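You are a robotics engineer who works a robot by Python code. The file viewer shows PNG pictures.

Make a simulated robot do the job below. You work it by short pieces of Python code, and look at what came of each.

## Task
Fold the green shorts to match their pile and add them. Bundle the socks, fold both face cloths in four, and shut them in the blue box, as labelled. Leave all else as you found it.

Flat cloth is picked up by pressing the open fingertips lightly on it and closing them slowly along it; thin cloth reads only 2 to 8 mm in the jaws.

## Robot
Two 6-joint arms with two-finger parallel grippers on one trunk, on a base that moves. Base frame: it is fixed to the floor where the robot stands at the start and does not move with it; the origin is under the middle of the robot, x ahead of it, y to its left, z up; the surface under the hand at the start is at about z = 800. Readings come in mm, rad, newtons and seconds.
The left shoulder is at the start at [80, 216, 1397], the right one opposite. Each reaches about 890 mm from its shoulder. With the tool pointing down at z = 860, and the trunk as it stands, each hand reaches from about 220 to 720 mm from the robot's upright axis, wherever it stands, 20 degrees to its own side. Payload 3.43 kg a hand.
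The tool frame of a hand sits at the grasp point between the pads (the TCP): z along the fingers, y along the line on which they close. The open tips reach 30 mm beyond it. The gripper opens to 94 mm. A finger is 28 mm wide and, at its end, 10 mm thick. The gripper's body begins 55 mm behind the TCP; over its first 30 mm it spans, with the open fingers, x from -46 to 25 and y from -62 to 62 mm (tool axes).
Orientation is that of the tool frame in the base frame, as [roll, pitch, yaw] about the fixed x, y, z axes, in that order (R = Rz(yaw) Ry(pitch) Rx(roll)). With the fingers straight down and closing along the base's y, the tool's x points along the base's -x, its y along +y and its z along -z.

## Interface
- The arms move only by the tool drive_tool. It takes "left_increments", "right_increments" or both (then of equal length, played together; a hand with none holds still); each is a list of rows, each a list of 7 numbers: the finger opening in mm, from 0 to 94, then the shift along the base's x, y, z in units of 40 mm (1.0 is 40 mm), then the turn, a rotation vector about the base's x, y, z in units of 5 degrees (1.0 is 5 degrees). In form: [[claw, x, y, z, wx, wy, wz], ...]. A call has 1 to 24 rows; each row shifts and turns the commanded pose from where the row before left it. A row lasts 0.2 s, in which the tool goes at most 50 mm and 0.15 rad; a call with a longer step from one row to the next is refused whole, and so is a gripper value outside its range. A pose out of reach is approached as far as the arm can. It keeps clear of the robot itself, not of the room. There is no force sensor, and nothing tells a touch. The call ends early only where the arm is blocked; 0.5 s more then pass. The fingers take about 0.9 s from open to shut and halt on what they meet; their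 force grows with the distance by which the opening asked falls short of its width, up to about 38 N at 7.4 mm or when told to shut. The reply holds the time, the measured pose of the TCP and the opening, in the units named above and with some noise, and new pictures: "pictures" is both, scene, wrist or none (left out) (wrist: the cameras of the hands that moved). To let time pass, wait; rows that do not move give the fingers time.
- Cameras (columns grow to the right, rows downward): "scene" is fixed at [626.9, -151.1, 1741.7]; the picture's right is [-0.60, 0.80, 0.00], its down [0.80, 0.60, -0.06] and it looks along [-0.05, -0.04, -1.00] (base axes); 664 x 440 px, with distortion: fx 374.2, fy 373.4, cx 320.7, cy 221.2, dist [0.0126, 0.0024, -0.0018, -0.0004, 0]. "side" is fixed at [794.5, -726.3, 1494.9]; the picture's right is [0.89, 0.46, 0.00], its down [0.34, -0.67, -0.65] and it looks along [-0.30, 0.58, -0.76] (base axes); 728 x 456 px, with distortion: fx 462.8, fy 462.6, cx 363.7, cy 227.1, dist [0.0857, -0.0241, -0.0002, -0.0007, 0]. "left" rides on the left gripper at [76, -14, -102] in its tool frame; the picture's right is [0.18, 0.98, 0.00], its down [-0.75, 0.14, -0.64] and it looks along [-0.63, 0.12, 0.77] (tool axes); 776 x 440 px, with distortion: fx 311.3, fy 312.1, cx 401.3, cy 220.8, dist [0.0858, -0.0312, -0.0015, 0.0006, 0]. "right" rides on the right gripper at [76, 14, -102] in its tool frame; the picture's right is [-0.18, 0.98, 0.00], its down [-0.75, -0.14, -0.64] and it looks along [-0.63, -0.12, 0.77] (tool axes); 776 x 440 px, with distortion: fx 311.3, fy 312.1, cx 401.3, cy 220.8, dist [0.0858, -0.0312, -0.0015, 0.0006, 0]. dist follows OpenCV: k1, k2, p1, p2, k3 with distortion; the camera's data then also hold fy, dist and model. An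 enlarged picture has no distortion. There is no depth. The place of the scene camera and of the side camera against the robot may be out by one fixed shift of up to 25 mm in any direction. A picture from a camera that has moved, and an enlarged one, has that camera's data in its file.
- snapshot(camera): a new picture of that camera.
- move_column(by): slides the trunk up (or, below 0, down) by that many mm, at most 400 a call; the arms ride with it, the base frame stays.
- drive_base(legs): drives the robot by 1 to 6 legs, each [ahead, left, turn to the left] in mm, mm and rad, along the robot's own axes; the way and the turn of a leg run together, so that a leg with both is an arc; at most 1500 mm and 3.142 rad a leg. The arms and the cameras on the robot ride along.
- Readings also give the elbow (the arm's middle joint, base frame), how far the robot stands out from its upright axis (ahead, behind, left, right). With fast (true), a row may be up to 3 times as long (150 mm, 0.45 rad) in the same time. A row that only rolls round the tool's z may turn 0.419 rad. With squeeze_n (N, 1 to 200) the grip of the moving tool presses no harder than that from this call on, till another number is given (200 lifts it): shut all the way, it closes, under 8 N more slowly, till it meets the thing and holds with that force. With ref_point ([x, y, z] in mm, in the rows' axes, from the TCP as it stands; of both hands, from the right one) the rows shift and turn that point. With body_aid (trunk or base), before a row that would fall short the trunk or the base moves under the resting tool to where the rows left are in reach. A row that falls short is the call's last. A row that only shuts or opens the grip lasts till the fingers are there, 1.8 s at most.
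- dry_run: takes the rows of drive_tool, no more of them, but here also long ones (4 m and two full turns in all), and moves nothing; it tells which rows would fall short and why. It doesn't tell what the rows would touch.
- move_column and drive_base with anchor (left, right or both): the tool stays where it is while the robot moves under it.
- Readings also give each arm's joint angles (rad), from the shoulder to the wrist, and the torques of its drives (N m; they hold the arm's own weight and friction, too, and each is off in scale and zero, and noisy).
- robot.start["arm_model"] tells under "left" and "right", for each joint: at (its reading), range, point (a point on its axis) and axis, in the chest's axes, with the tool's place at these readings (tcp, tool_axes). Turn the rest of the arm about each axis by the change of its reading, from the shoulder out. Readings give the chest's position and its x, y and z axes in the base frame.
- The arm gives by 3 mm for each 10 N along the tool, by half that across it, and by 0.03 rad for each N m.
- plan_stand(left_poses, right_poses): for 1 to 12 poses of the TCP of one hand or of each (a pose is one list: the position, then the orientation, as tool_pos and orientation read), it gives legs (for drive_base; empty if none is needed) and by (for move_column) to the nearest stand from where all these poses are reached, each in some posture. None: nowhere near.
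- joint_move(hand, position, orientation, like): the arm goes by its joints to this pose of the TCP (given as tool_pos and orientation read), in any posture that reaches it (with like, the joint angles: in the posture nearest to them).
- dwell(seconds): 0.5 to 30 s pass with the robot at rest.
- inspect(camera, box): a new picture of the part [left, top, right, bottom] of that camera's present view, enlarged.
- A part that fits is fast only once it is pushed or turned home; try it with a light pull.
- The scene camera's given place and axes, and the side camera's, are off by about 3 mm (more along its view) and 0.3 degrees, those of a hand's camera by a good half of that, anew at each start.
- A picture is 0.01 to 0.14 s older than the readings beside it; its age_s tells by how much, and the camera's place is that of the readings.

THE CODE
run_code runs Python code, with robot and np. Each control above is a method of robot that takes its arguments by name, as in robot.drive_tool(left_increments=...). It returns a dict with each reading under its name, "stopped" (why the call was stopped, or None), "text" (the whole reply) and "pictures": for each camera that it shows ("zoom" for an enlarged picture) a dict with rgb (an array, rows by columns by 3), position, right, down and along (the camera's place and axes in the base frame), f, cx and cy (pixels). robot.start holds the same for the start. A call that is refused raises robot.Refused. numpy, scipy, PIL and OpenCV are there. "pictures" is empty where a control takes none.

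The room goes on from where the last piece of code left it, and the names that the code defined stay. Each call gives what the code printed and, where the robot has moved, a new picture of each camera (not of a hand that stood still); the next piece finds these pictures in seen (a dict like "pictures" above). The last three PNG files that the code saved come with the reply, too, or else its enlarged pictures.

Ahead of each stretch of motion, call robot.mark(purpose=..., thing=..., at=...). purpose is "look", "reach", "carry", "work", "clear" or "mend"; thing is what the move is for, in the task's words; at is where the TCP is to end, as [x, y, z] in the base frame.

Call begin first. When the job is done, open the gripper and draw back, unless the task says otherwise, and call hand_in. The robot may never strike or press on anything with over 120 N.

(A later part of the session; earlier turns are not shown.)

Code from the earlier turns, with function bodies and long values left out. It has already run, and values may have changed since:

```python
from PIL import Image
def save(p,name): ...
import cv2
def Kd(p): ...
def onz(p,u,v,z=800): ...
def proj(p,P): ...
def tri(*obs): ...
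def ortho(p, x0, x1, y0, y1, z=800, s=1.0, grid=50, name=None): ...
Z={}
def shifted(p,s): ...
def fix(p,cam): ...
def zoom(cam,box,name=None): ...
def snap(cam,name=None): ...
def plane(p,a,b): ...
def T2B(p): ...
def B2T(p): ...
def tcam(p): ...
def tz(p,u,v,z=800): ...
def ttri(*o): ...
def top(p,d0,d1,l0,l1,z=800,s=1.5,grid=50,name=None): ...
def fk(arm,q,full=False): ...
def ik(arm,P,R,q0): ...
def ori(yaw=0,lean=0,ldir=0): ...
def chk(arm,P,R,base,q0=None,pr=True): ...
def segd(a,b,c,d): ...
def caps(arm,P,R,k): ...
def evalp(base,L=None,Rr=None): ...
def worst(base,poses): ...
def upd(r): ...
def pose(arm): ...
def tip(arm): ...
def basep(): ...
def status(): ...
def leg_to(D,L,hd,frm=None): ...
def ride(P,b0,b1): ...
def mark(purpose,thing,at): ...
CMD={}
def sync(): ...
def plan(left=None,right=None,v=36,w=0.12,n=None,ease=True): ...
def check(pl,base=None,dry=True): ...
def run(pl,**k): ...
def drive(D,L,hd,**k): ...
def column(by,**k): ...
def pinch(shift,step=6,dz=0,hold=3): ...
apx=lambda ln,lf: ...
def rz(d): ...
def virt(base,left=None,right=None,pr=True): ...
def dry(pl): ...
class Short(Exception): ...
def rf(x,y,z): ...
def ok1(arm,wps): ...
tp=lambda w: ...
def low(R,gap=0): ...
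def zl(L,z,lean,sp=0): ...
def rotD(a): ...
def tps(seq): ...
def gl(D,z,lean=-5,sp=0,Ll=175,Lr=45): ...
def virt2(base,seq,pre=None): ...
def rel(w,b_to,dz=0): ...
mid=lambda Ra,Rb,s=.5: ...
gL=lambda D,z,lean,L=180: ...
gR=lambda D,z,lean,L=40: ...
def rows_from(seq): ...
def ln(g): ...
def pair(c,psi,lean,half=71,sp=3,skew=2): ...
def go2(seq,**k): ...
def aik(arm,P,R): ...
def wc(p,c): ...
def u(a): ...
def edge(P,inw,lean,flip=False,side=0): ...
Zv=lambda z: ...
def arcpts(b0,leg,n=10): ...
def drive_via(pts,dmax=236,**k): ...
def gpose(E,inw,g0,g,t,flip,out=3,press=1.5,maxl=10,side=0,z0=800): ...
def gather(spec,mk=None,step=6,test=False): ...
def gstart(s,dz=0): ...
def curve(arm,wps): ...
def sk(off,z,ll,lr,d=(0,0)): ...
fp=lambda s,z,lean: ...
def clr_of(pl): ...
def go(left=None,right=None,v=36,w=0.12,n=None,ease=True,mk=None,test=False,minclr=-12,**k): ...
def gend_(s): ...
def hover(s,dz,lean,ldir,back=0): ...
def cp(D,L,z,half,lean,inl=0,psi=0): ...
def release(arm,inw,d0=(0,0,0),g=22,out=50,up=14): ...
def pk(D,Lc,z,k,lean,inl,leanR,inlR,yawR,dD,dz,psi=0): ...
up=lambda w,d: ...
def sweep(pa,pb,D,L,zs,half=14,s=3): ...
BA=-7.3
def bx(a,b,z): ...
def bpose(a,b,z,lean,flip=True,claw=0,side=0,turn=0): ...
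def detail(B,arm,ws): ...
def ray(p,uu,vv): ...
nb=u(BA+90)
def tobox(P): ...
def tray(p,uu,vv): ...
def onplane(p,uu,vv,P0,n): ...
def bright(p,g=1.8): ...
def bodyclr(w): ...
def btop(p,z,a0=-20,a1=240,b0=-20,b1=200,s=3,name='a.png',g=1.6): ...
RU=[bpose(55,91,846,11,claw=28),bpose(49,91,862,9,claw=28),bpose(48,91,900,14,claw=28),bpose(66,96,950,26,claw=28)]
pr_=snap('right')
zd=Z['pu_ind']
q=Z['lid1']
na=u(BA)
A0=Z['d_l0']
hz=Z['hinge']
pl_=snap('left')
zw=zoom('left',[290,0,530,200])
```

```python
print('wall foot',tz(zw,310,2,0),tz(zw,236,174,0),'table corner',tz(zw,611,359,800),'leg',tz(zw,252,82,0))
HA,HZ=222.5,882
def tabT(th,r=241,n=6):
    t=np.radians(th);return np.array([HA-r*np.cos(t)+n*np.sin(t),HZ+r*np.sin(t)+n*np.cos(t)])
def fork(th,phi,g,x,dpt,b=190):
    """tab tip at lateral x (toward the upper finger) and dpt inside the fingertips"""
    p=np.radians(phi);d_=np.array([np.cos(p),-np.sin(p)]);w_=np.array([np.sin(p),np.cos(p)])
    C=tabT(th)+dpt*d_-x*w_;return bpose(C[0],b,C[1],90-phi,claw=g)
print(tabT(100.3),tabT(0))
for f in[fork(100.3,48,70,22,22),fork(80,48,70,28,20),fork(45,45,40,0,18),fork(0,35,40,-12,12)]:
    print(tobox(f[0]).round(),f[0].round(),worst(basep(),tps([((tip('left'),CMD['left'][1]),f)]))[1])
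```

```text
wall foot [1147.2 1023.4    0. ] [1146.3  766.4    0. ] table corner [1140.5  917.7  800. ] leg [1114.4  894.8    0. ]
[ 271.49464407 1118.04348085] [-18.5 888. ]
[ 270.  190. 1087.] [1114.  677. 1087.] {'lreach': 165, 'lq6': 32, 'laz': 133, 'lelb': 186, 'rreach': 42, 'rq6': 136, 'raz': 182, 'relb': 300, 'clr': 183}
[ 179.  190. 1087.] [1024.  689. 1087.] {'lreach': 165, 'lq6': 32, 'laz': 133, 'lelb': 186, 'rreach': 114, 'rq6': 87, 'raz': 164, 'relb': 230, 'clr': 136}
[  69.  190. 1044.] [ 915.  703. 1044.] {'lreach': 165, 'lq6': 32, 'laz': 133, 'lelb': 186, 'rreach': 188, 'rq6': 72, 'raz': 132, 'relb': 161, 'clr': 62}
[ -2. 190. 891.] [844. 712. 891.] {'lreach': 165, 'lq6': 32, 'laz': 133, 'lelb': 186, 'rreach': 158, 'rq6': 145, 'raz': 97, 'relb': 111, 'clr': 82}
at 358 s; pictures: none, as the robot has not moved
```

```python
bb=184
W0=fork(100.3,48,60,20,-32,bb)
go(right=[bpose(135,140,1060,36,claw=48),W0],v=34,mk=('reach','lid of the blue box, its tab'))
status();print(tobox(tip('right')))
Z['t1']=snap('right');Z['t1z']=zoom('right',[290,20,530,220]);save(bright(Z['t1z'],1.4),'a.png')
```

```text
right err [ 0.2 -0.5 -0.8] 0.2 deg w 60.0
left tip [ 776.1  945.6 1024.7] dir [ 0.38  0.14 -0.91] x [-0.35  0.94  0.  ] w 25.6 q [-0.24  0.62  1.64 -0.05 -1.84 -1.48] tq [15.74  7.73  0.44]
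right tip [1078.8  675.5 1127.6] dir [ 0.66 -0.08 -0.74] x [ 0.12  0.99 -0.  ] w 60.0 q [-0.02  0.96  1.19 -0.4  -1.52  2.08] tq [25.18  8.04  0.79]
base [ 220.8  562.8   27.4 1340.9] clock 360.7
[ 235.47761041  183.61444947 1127.57665904]
at 361 s; pictures: scene, right, side, a.png
```

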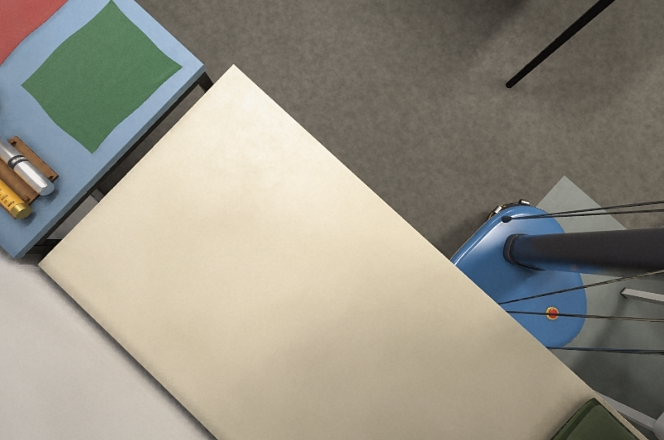

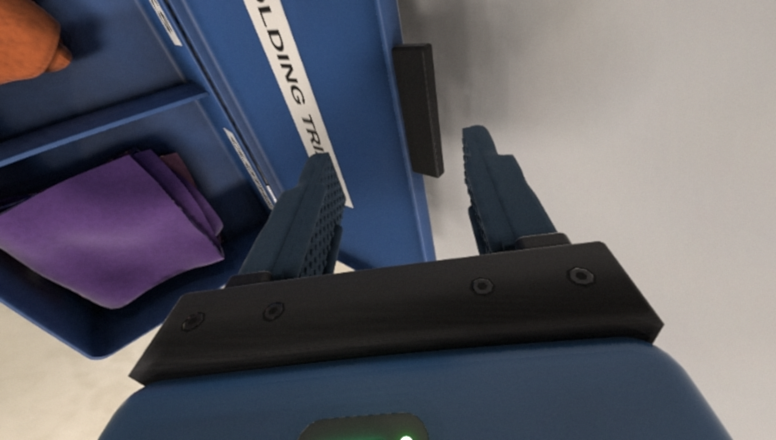

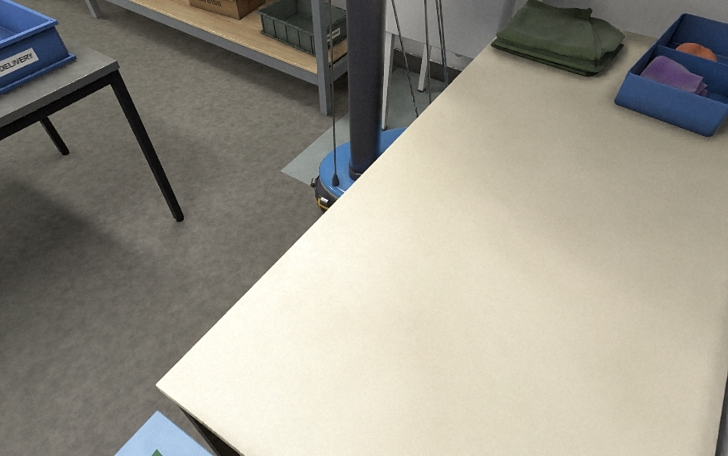

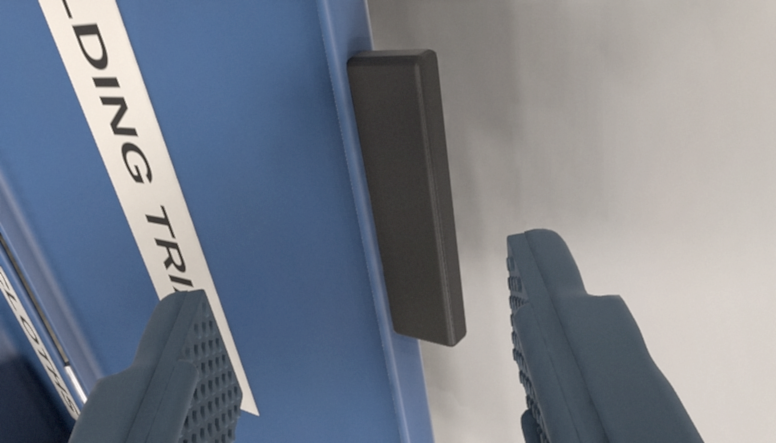

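```python
tz_=Z['t1z']
for nm,a_,b_ in(('top',(449,345),(613,40.5)),('base',(395,331),(581,33))):
    P,e=ttri((tz_,)+a_,(Z['d_l0'],)+b_);print(nm,tobox(P).round(1),e)
P,e=ttri((tz_,449,345),(Z['lid1'],50,258));print(tobox(P).round(1),e)
print('left end',tobox(onplane(tz_,417,58,bx(0,0,1118),Zv(1))).round(1),'back',tobox(onplane(tz_,466,336,bx(0,0,1117),Zv(1))).round(1))
zz=zoom('right',[0,110,280,370]);save(bright(zz,1.5),'a.png');btop(zz,842,-20,240,-20,220,2.8,'b.png')
```

```text
top [ 266.8  157.  1117.4] [0.5, 0.5]
base [ 264.2  156.6 1099.2] [0.4, 0.4]
[ 270.4  154.6 1118. ] [2.8, 2.8]
left end [ 268.1  225.2 1118. ] back [ 274.1  155.3 1117. ]
at 361 s; pictures: a.png, b.png
```

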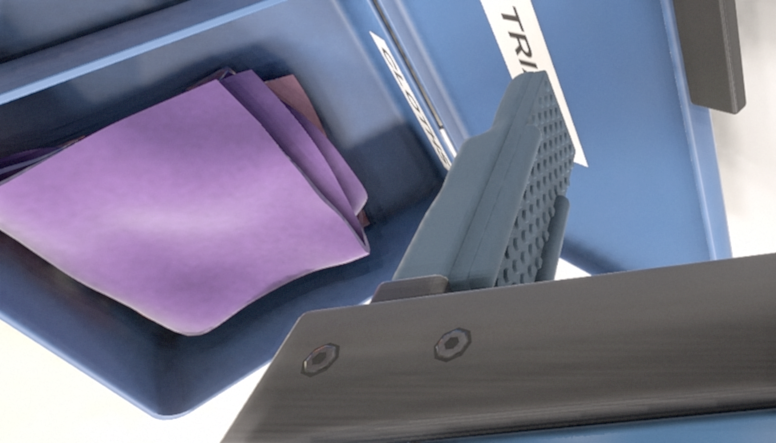

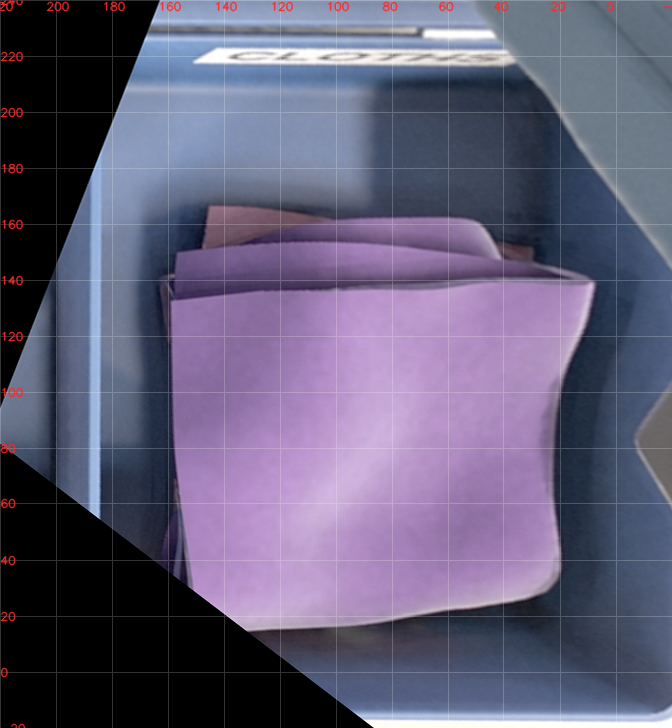

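```python
bb=188
go(right=[fork(100.3,48,60,20,21,bb)],v=16,mk=('reach','lid of the blue box, its tab'))
ARC=[fork(95,48,60,27,20,bb),fork(82,48,60,27,17,bb),fork(66,47,50,14,14,bb),fork(50,46,50,0,16,bb),fork(33,45,50,-14,17,bb),fork(15,44,50,-22,17,bb)]
go(right=ARC,v=22,mk=('work','shut the lid of the blue box'))
status();print(tobox(tip('right')))
save(bright(zoom('right',[230,0,570,260]),1.4),'a.png');save(bright(zoom('side',[600,0,728,140]),1.3),'b.png')
```

```text
right err [-0.4 -0.3 -0.3] 0.2 deg w 60.0
right err [-4.4  0.5  1.6] 0.4 deg w 50.0
left tip [ 774.9  945.8 1025.5] dir [ 0.38  0.14 -0.91] x [-0.35  0.94  0.  ] w 25.6 q [-0.24  0.62  1.64 -0.05 -1.84 -1.48] tq [15.53  7.9   0.44]
right tip [860.1 707.8 955.9] dir [ 0.72 -0.09 -0.69] x [ 0.13  0.99 -0.  ] w 50.0 q [-0.34  0.3   1.75 -0.63 -1.51  2.38] tq [16.37  6.48  0.75]
base [ 219.   563.1   27.4 1340.8] clock 366.4
[ 14.45363346 187.89472193 955.90623904]
at 366 s; pictures: scene, right, side, a.png, b.png
```

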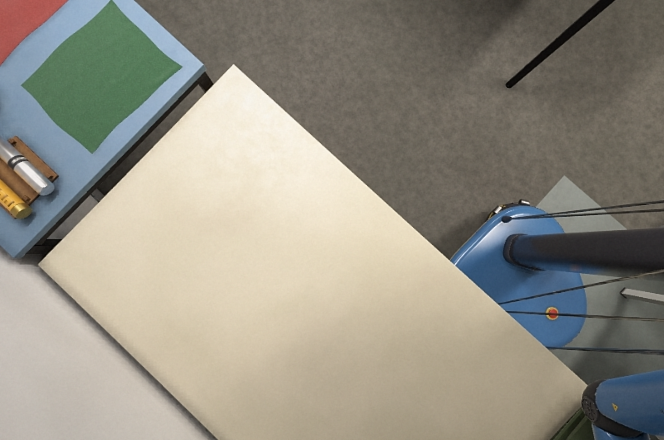

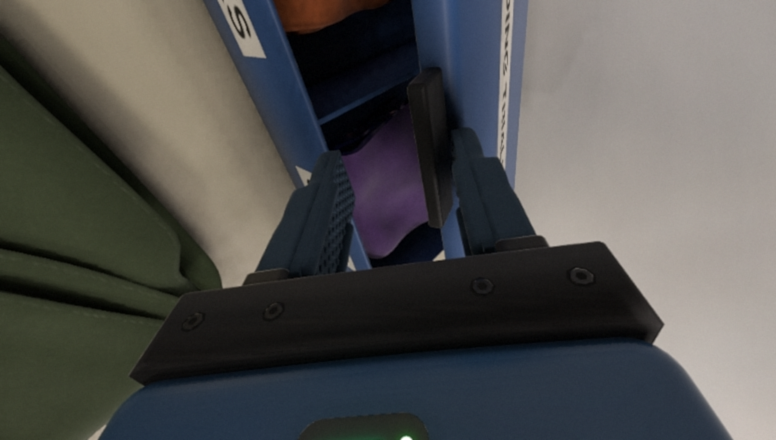

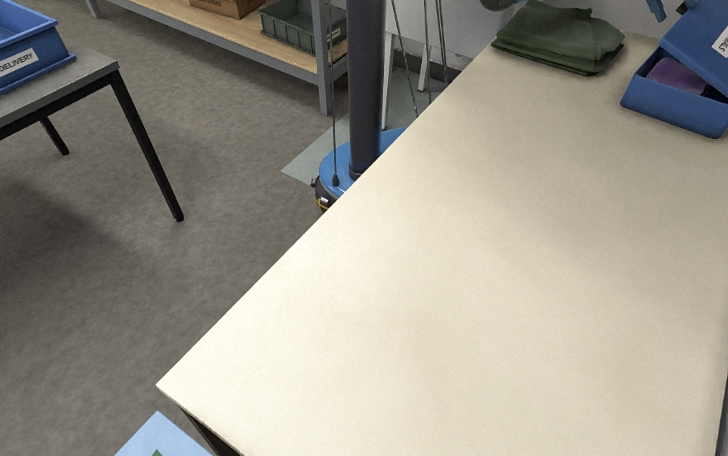

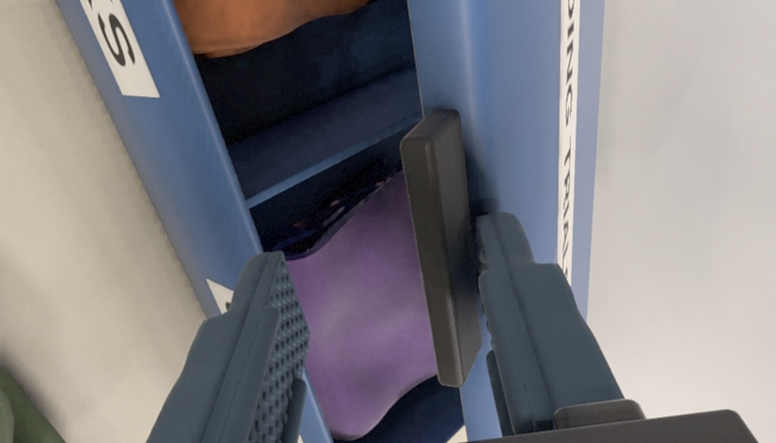

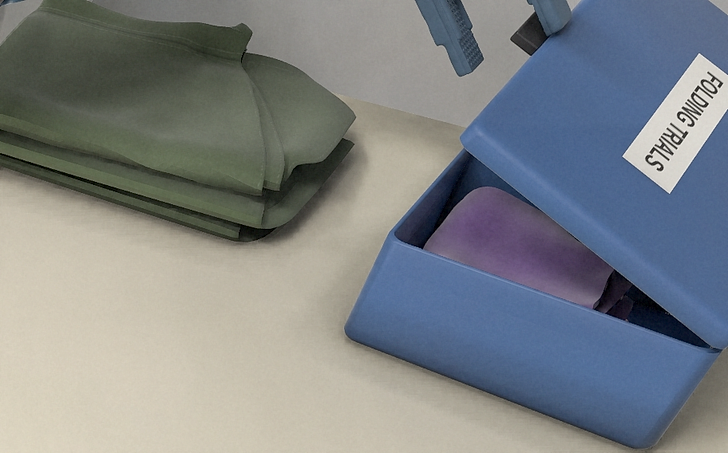

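```python
zn=zoom('side',[600,0,728,140]);zo=zoom('side',[610,0,728,140])
print(zn['cx'],zo['cx'],zn['f'],zo['f'])
for nm,o,n in(('FR',(327,327),(346,332)),('RR',(623,442),(646,450))):
    print(nm,tobox(tz(zo,*o,802)).round(1),tobox(tz(zn,*n,802)).round(1))
pr_=snap('right');btop(pr_,880,-60,120,60,320,3.5,'a.png');btop(pr_,800,-60,120,60,320,3.5,'b.png')
```

```text
-486.9 -489.0 1542.3 1545.0
FR [ 11.4   9.5 802. ] [ 24.5  12.3 802. ]
RR [224.4   7.5 802. ] [239.3   8.4 802. ]
at 366 s; pictures: a.png, b.png
```

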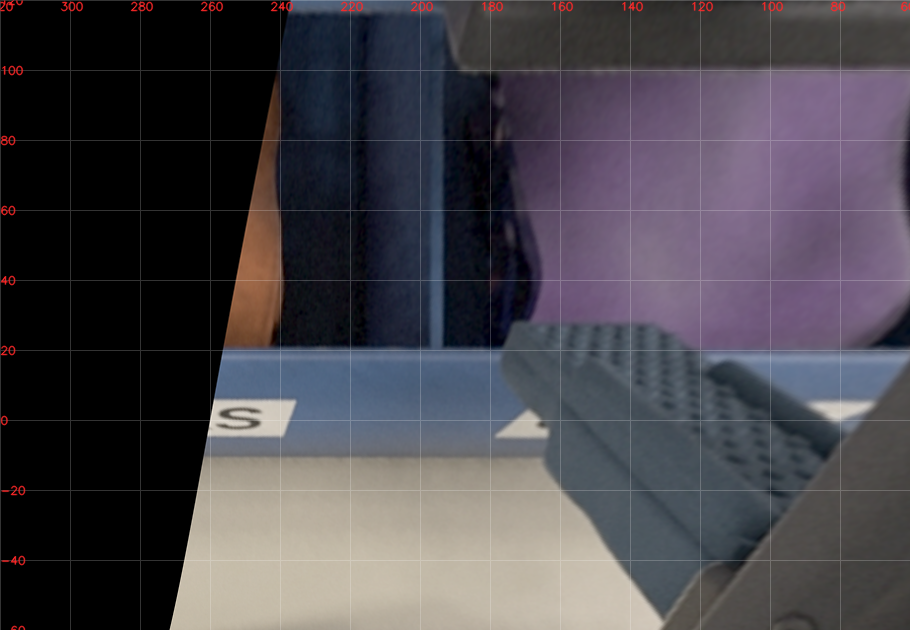

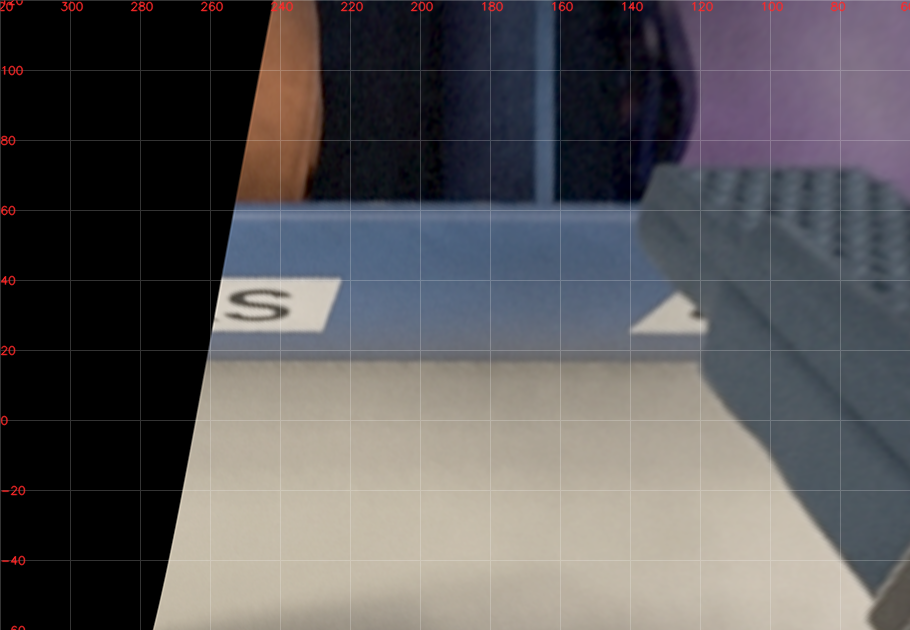

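```python
HA=237.5
def push(th,phi,r=235,n=9,g=50,b=190):
    U=tabT(th,r,n);p=np.radians(phi);C=U-g/2*np.array([np.sin(p),np.cos(p)]);return bpose(C[0],b,C[1],90-phi,claw=g)
PS=[push(19,48,233),push(11,56),push(4,63),push(-0.5,66)]
print([tobox(w[0]).round() for w in PS])
go(right=PS,v=14,mk=('work','shut the lid of the blue box'))
status();print(tobox(tip('right')))
save(bright(zoom('right',[230,0,570,260]),1.4),'a.png');save(bright(zoom('side',[600,0,728,140]),1.3),'b.png')
```

```text
[array([  2., 190., 950.]), array([-12., 190., 922.]), array([-19., 190., 896.]), array([-20., 190., 879.])]
right err [-0.2 -0.1  6.3] 1.1 deg w 51.2
left tip [ 774.6  944.9 1025.7] dir [ 0.38  0.14 -0.91] x [-0.35  0.94  0.  ] w 25.6 q [-0.24  0.62  1.64 -0.05 -1.84 -1.48] tq [14.96  7.8   0.5 ]
right tip [826.1 714.4 885.3] dir [ 0.42 -0.05 -0.91] x [0.13 0.99 0.01] w 51.2 q [-0.28  0.34  1.61 -0.33 -1.66  2.38] tq [10.51  3.96 -0.62]
base [ 218.7  562.    27.4 1341.2] clock 368.5
[-20.0911404  190.06588628 885.3147341 ]
at 369 s; pictures: scene, right, side, a.png, b.png
```

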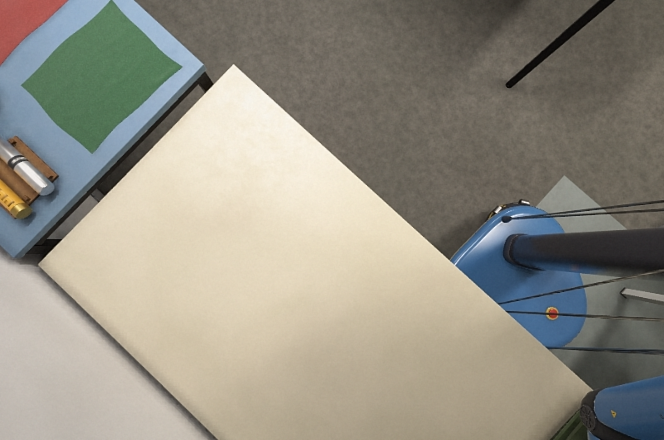

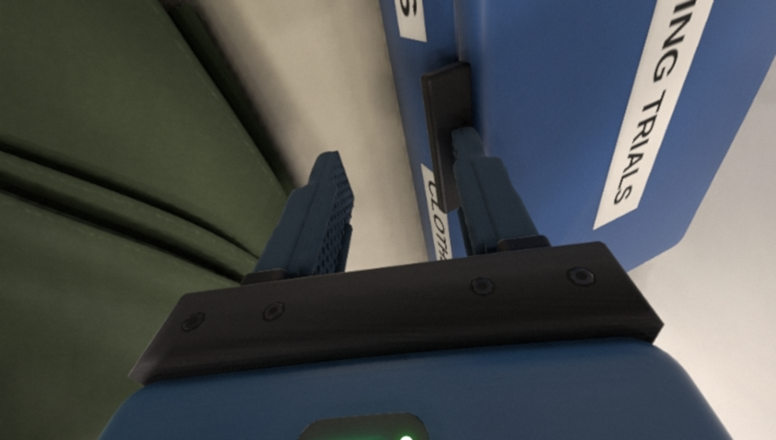

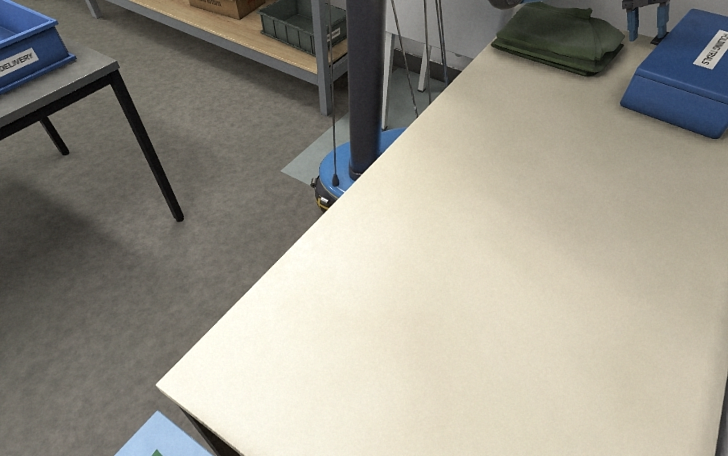

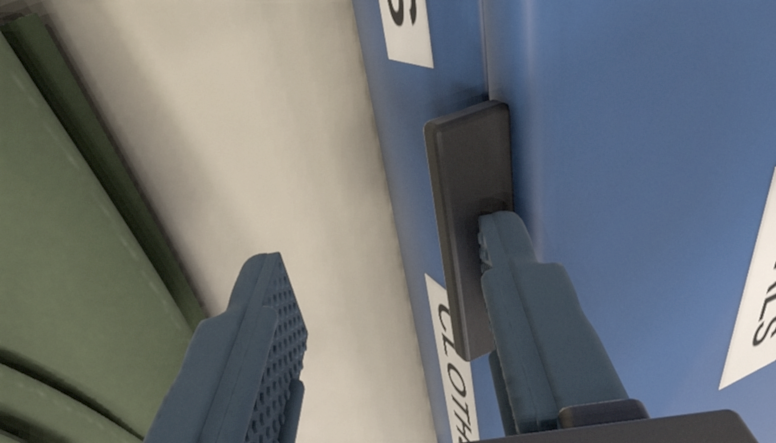

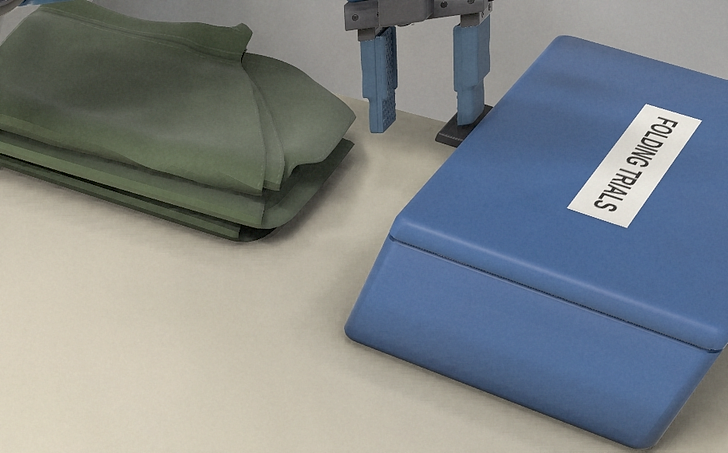

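```python
go(right=[bpose(-24,190,925,26,claw=50),bpose(-70,150,1020,38,claw=50)],v=28,mk=('clear','lid of the blue box'))
status()
save(bright(zoom('side',[600,0,728,140]),1.3),'a.png');save(bright(zoom('side',[470,0,650,100]),1.4),'b.png');save(bright(snap('right'),1.4),'c.png')
```

```text
right err [-0.4 -0.2 -0.2] 0.1 deg w 50.4
left tip [ 776.   945.7 1024.7] dir [ 0.38  0.14 -0.91] x [-0.35  0.94  0.  ] w 25.6 q [-0.24  0.62  1.64 -0.05 -1.84 -1.48] tq [15.1   8.15  0.42]
right tip [ 771.2  680.8 1019.8] dir [ 0.61 -0.08 -0.79] x [0.13 0.99 0.  ] w 50.4 q [-0.41  0.26  2.12 -0.59 -1.92  2.24] tq [14.33  6.02  0.52]
base [ 220.8  562.8   27.4 1340.9] clock 370.6
at 371 s; pictures: scene, right, side, a.png, b.png, c.png
```

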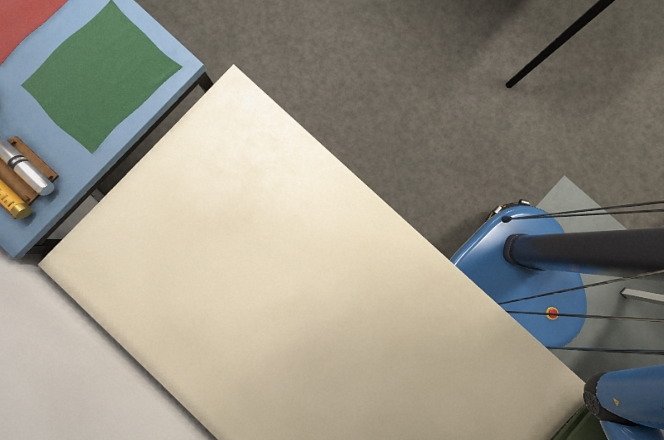

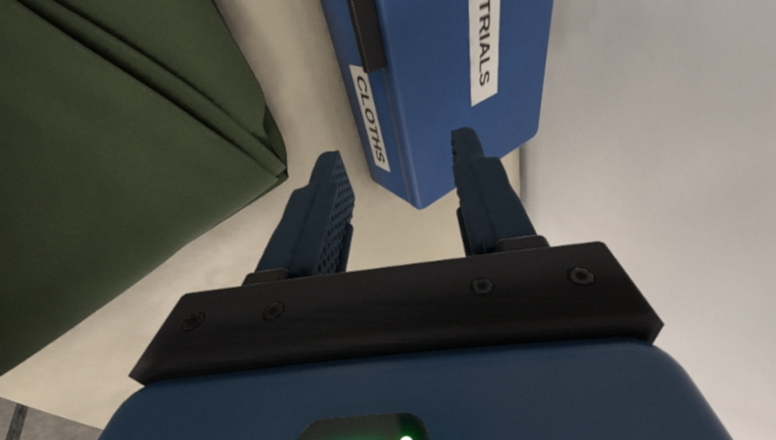

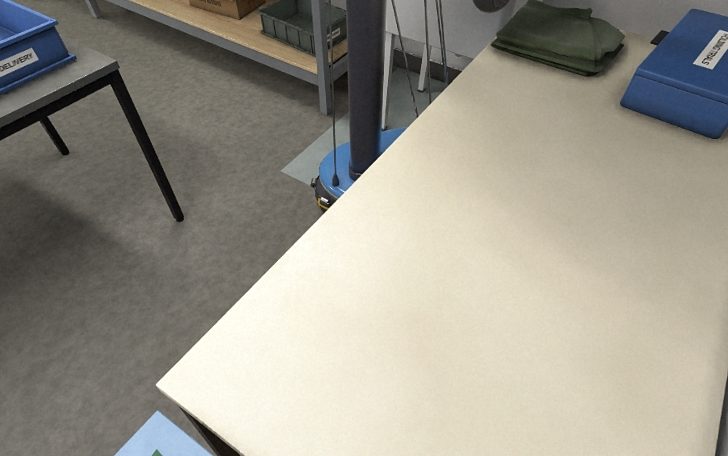

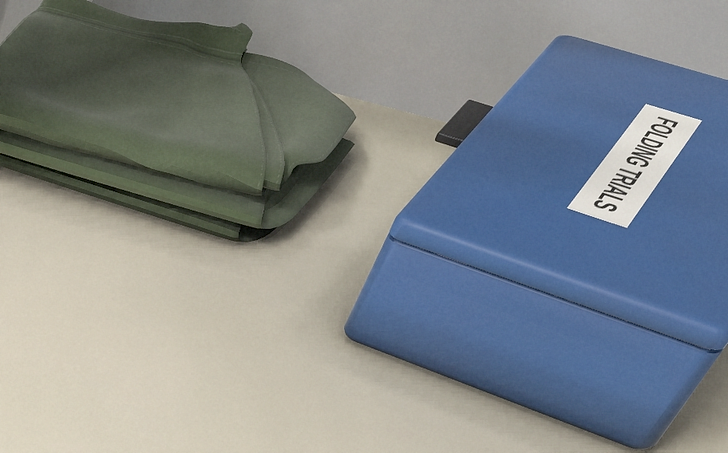

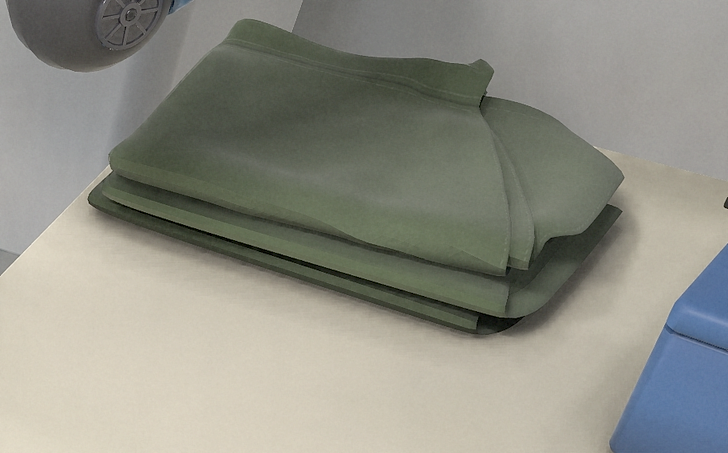

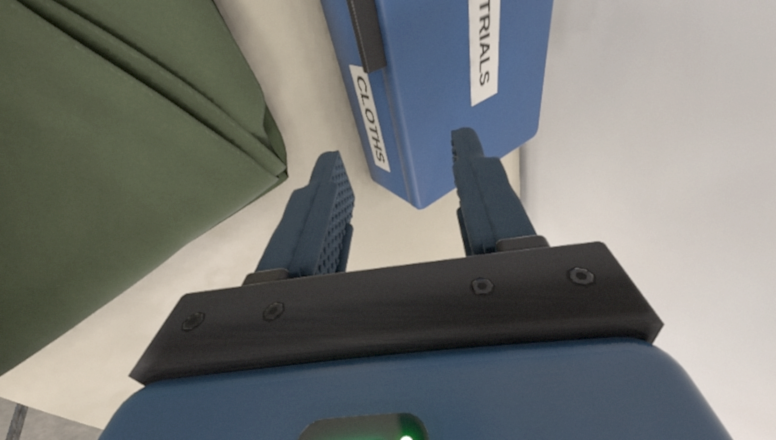

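Request:
hand_in()

```text
Handed in.
```

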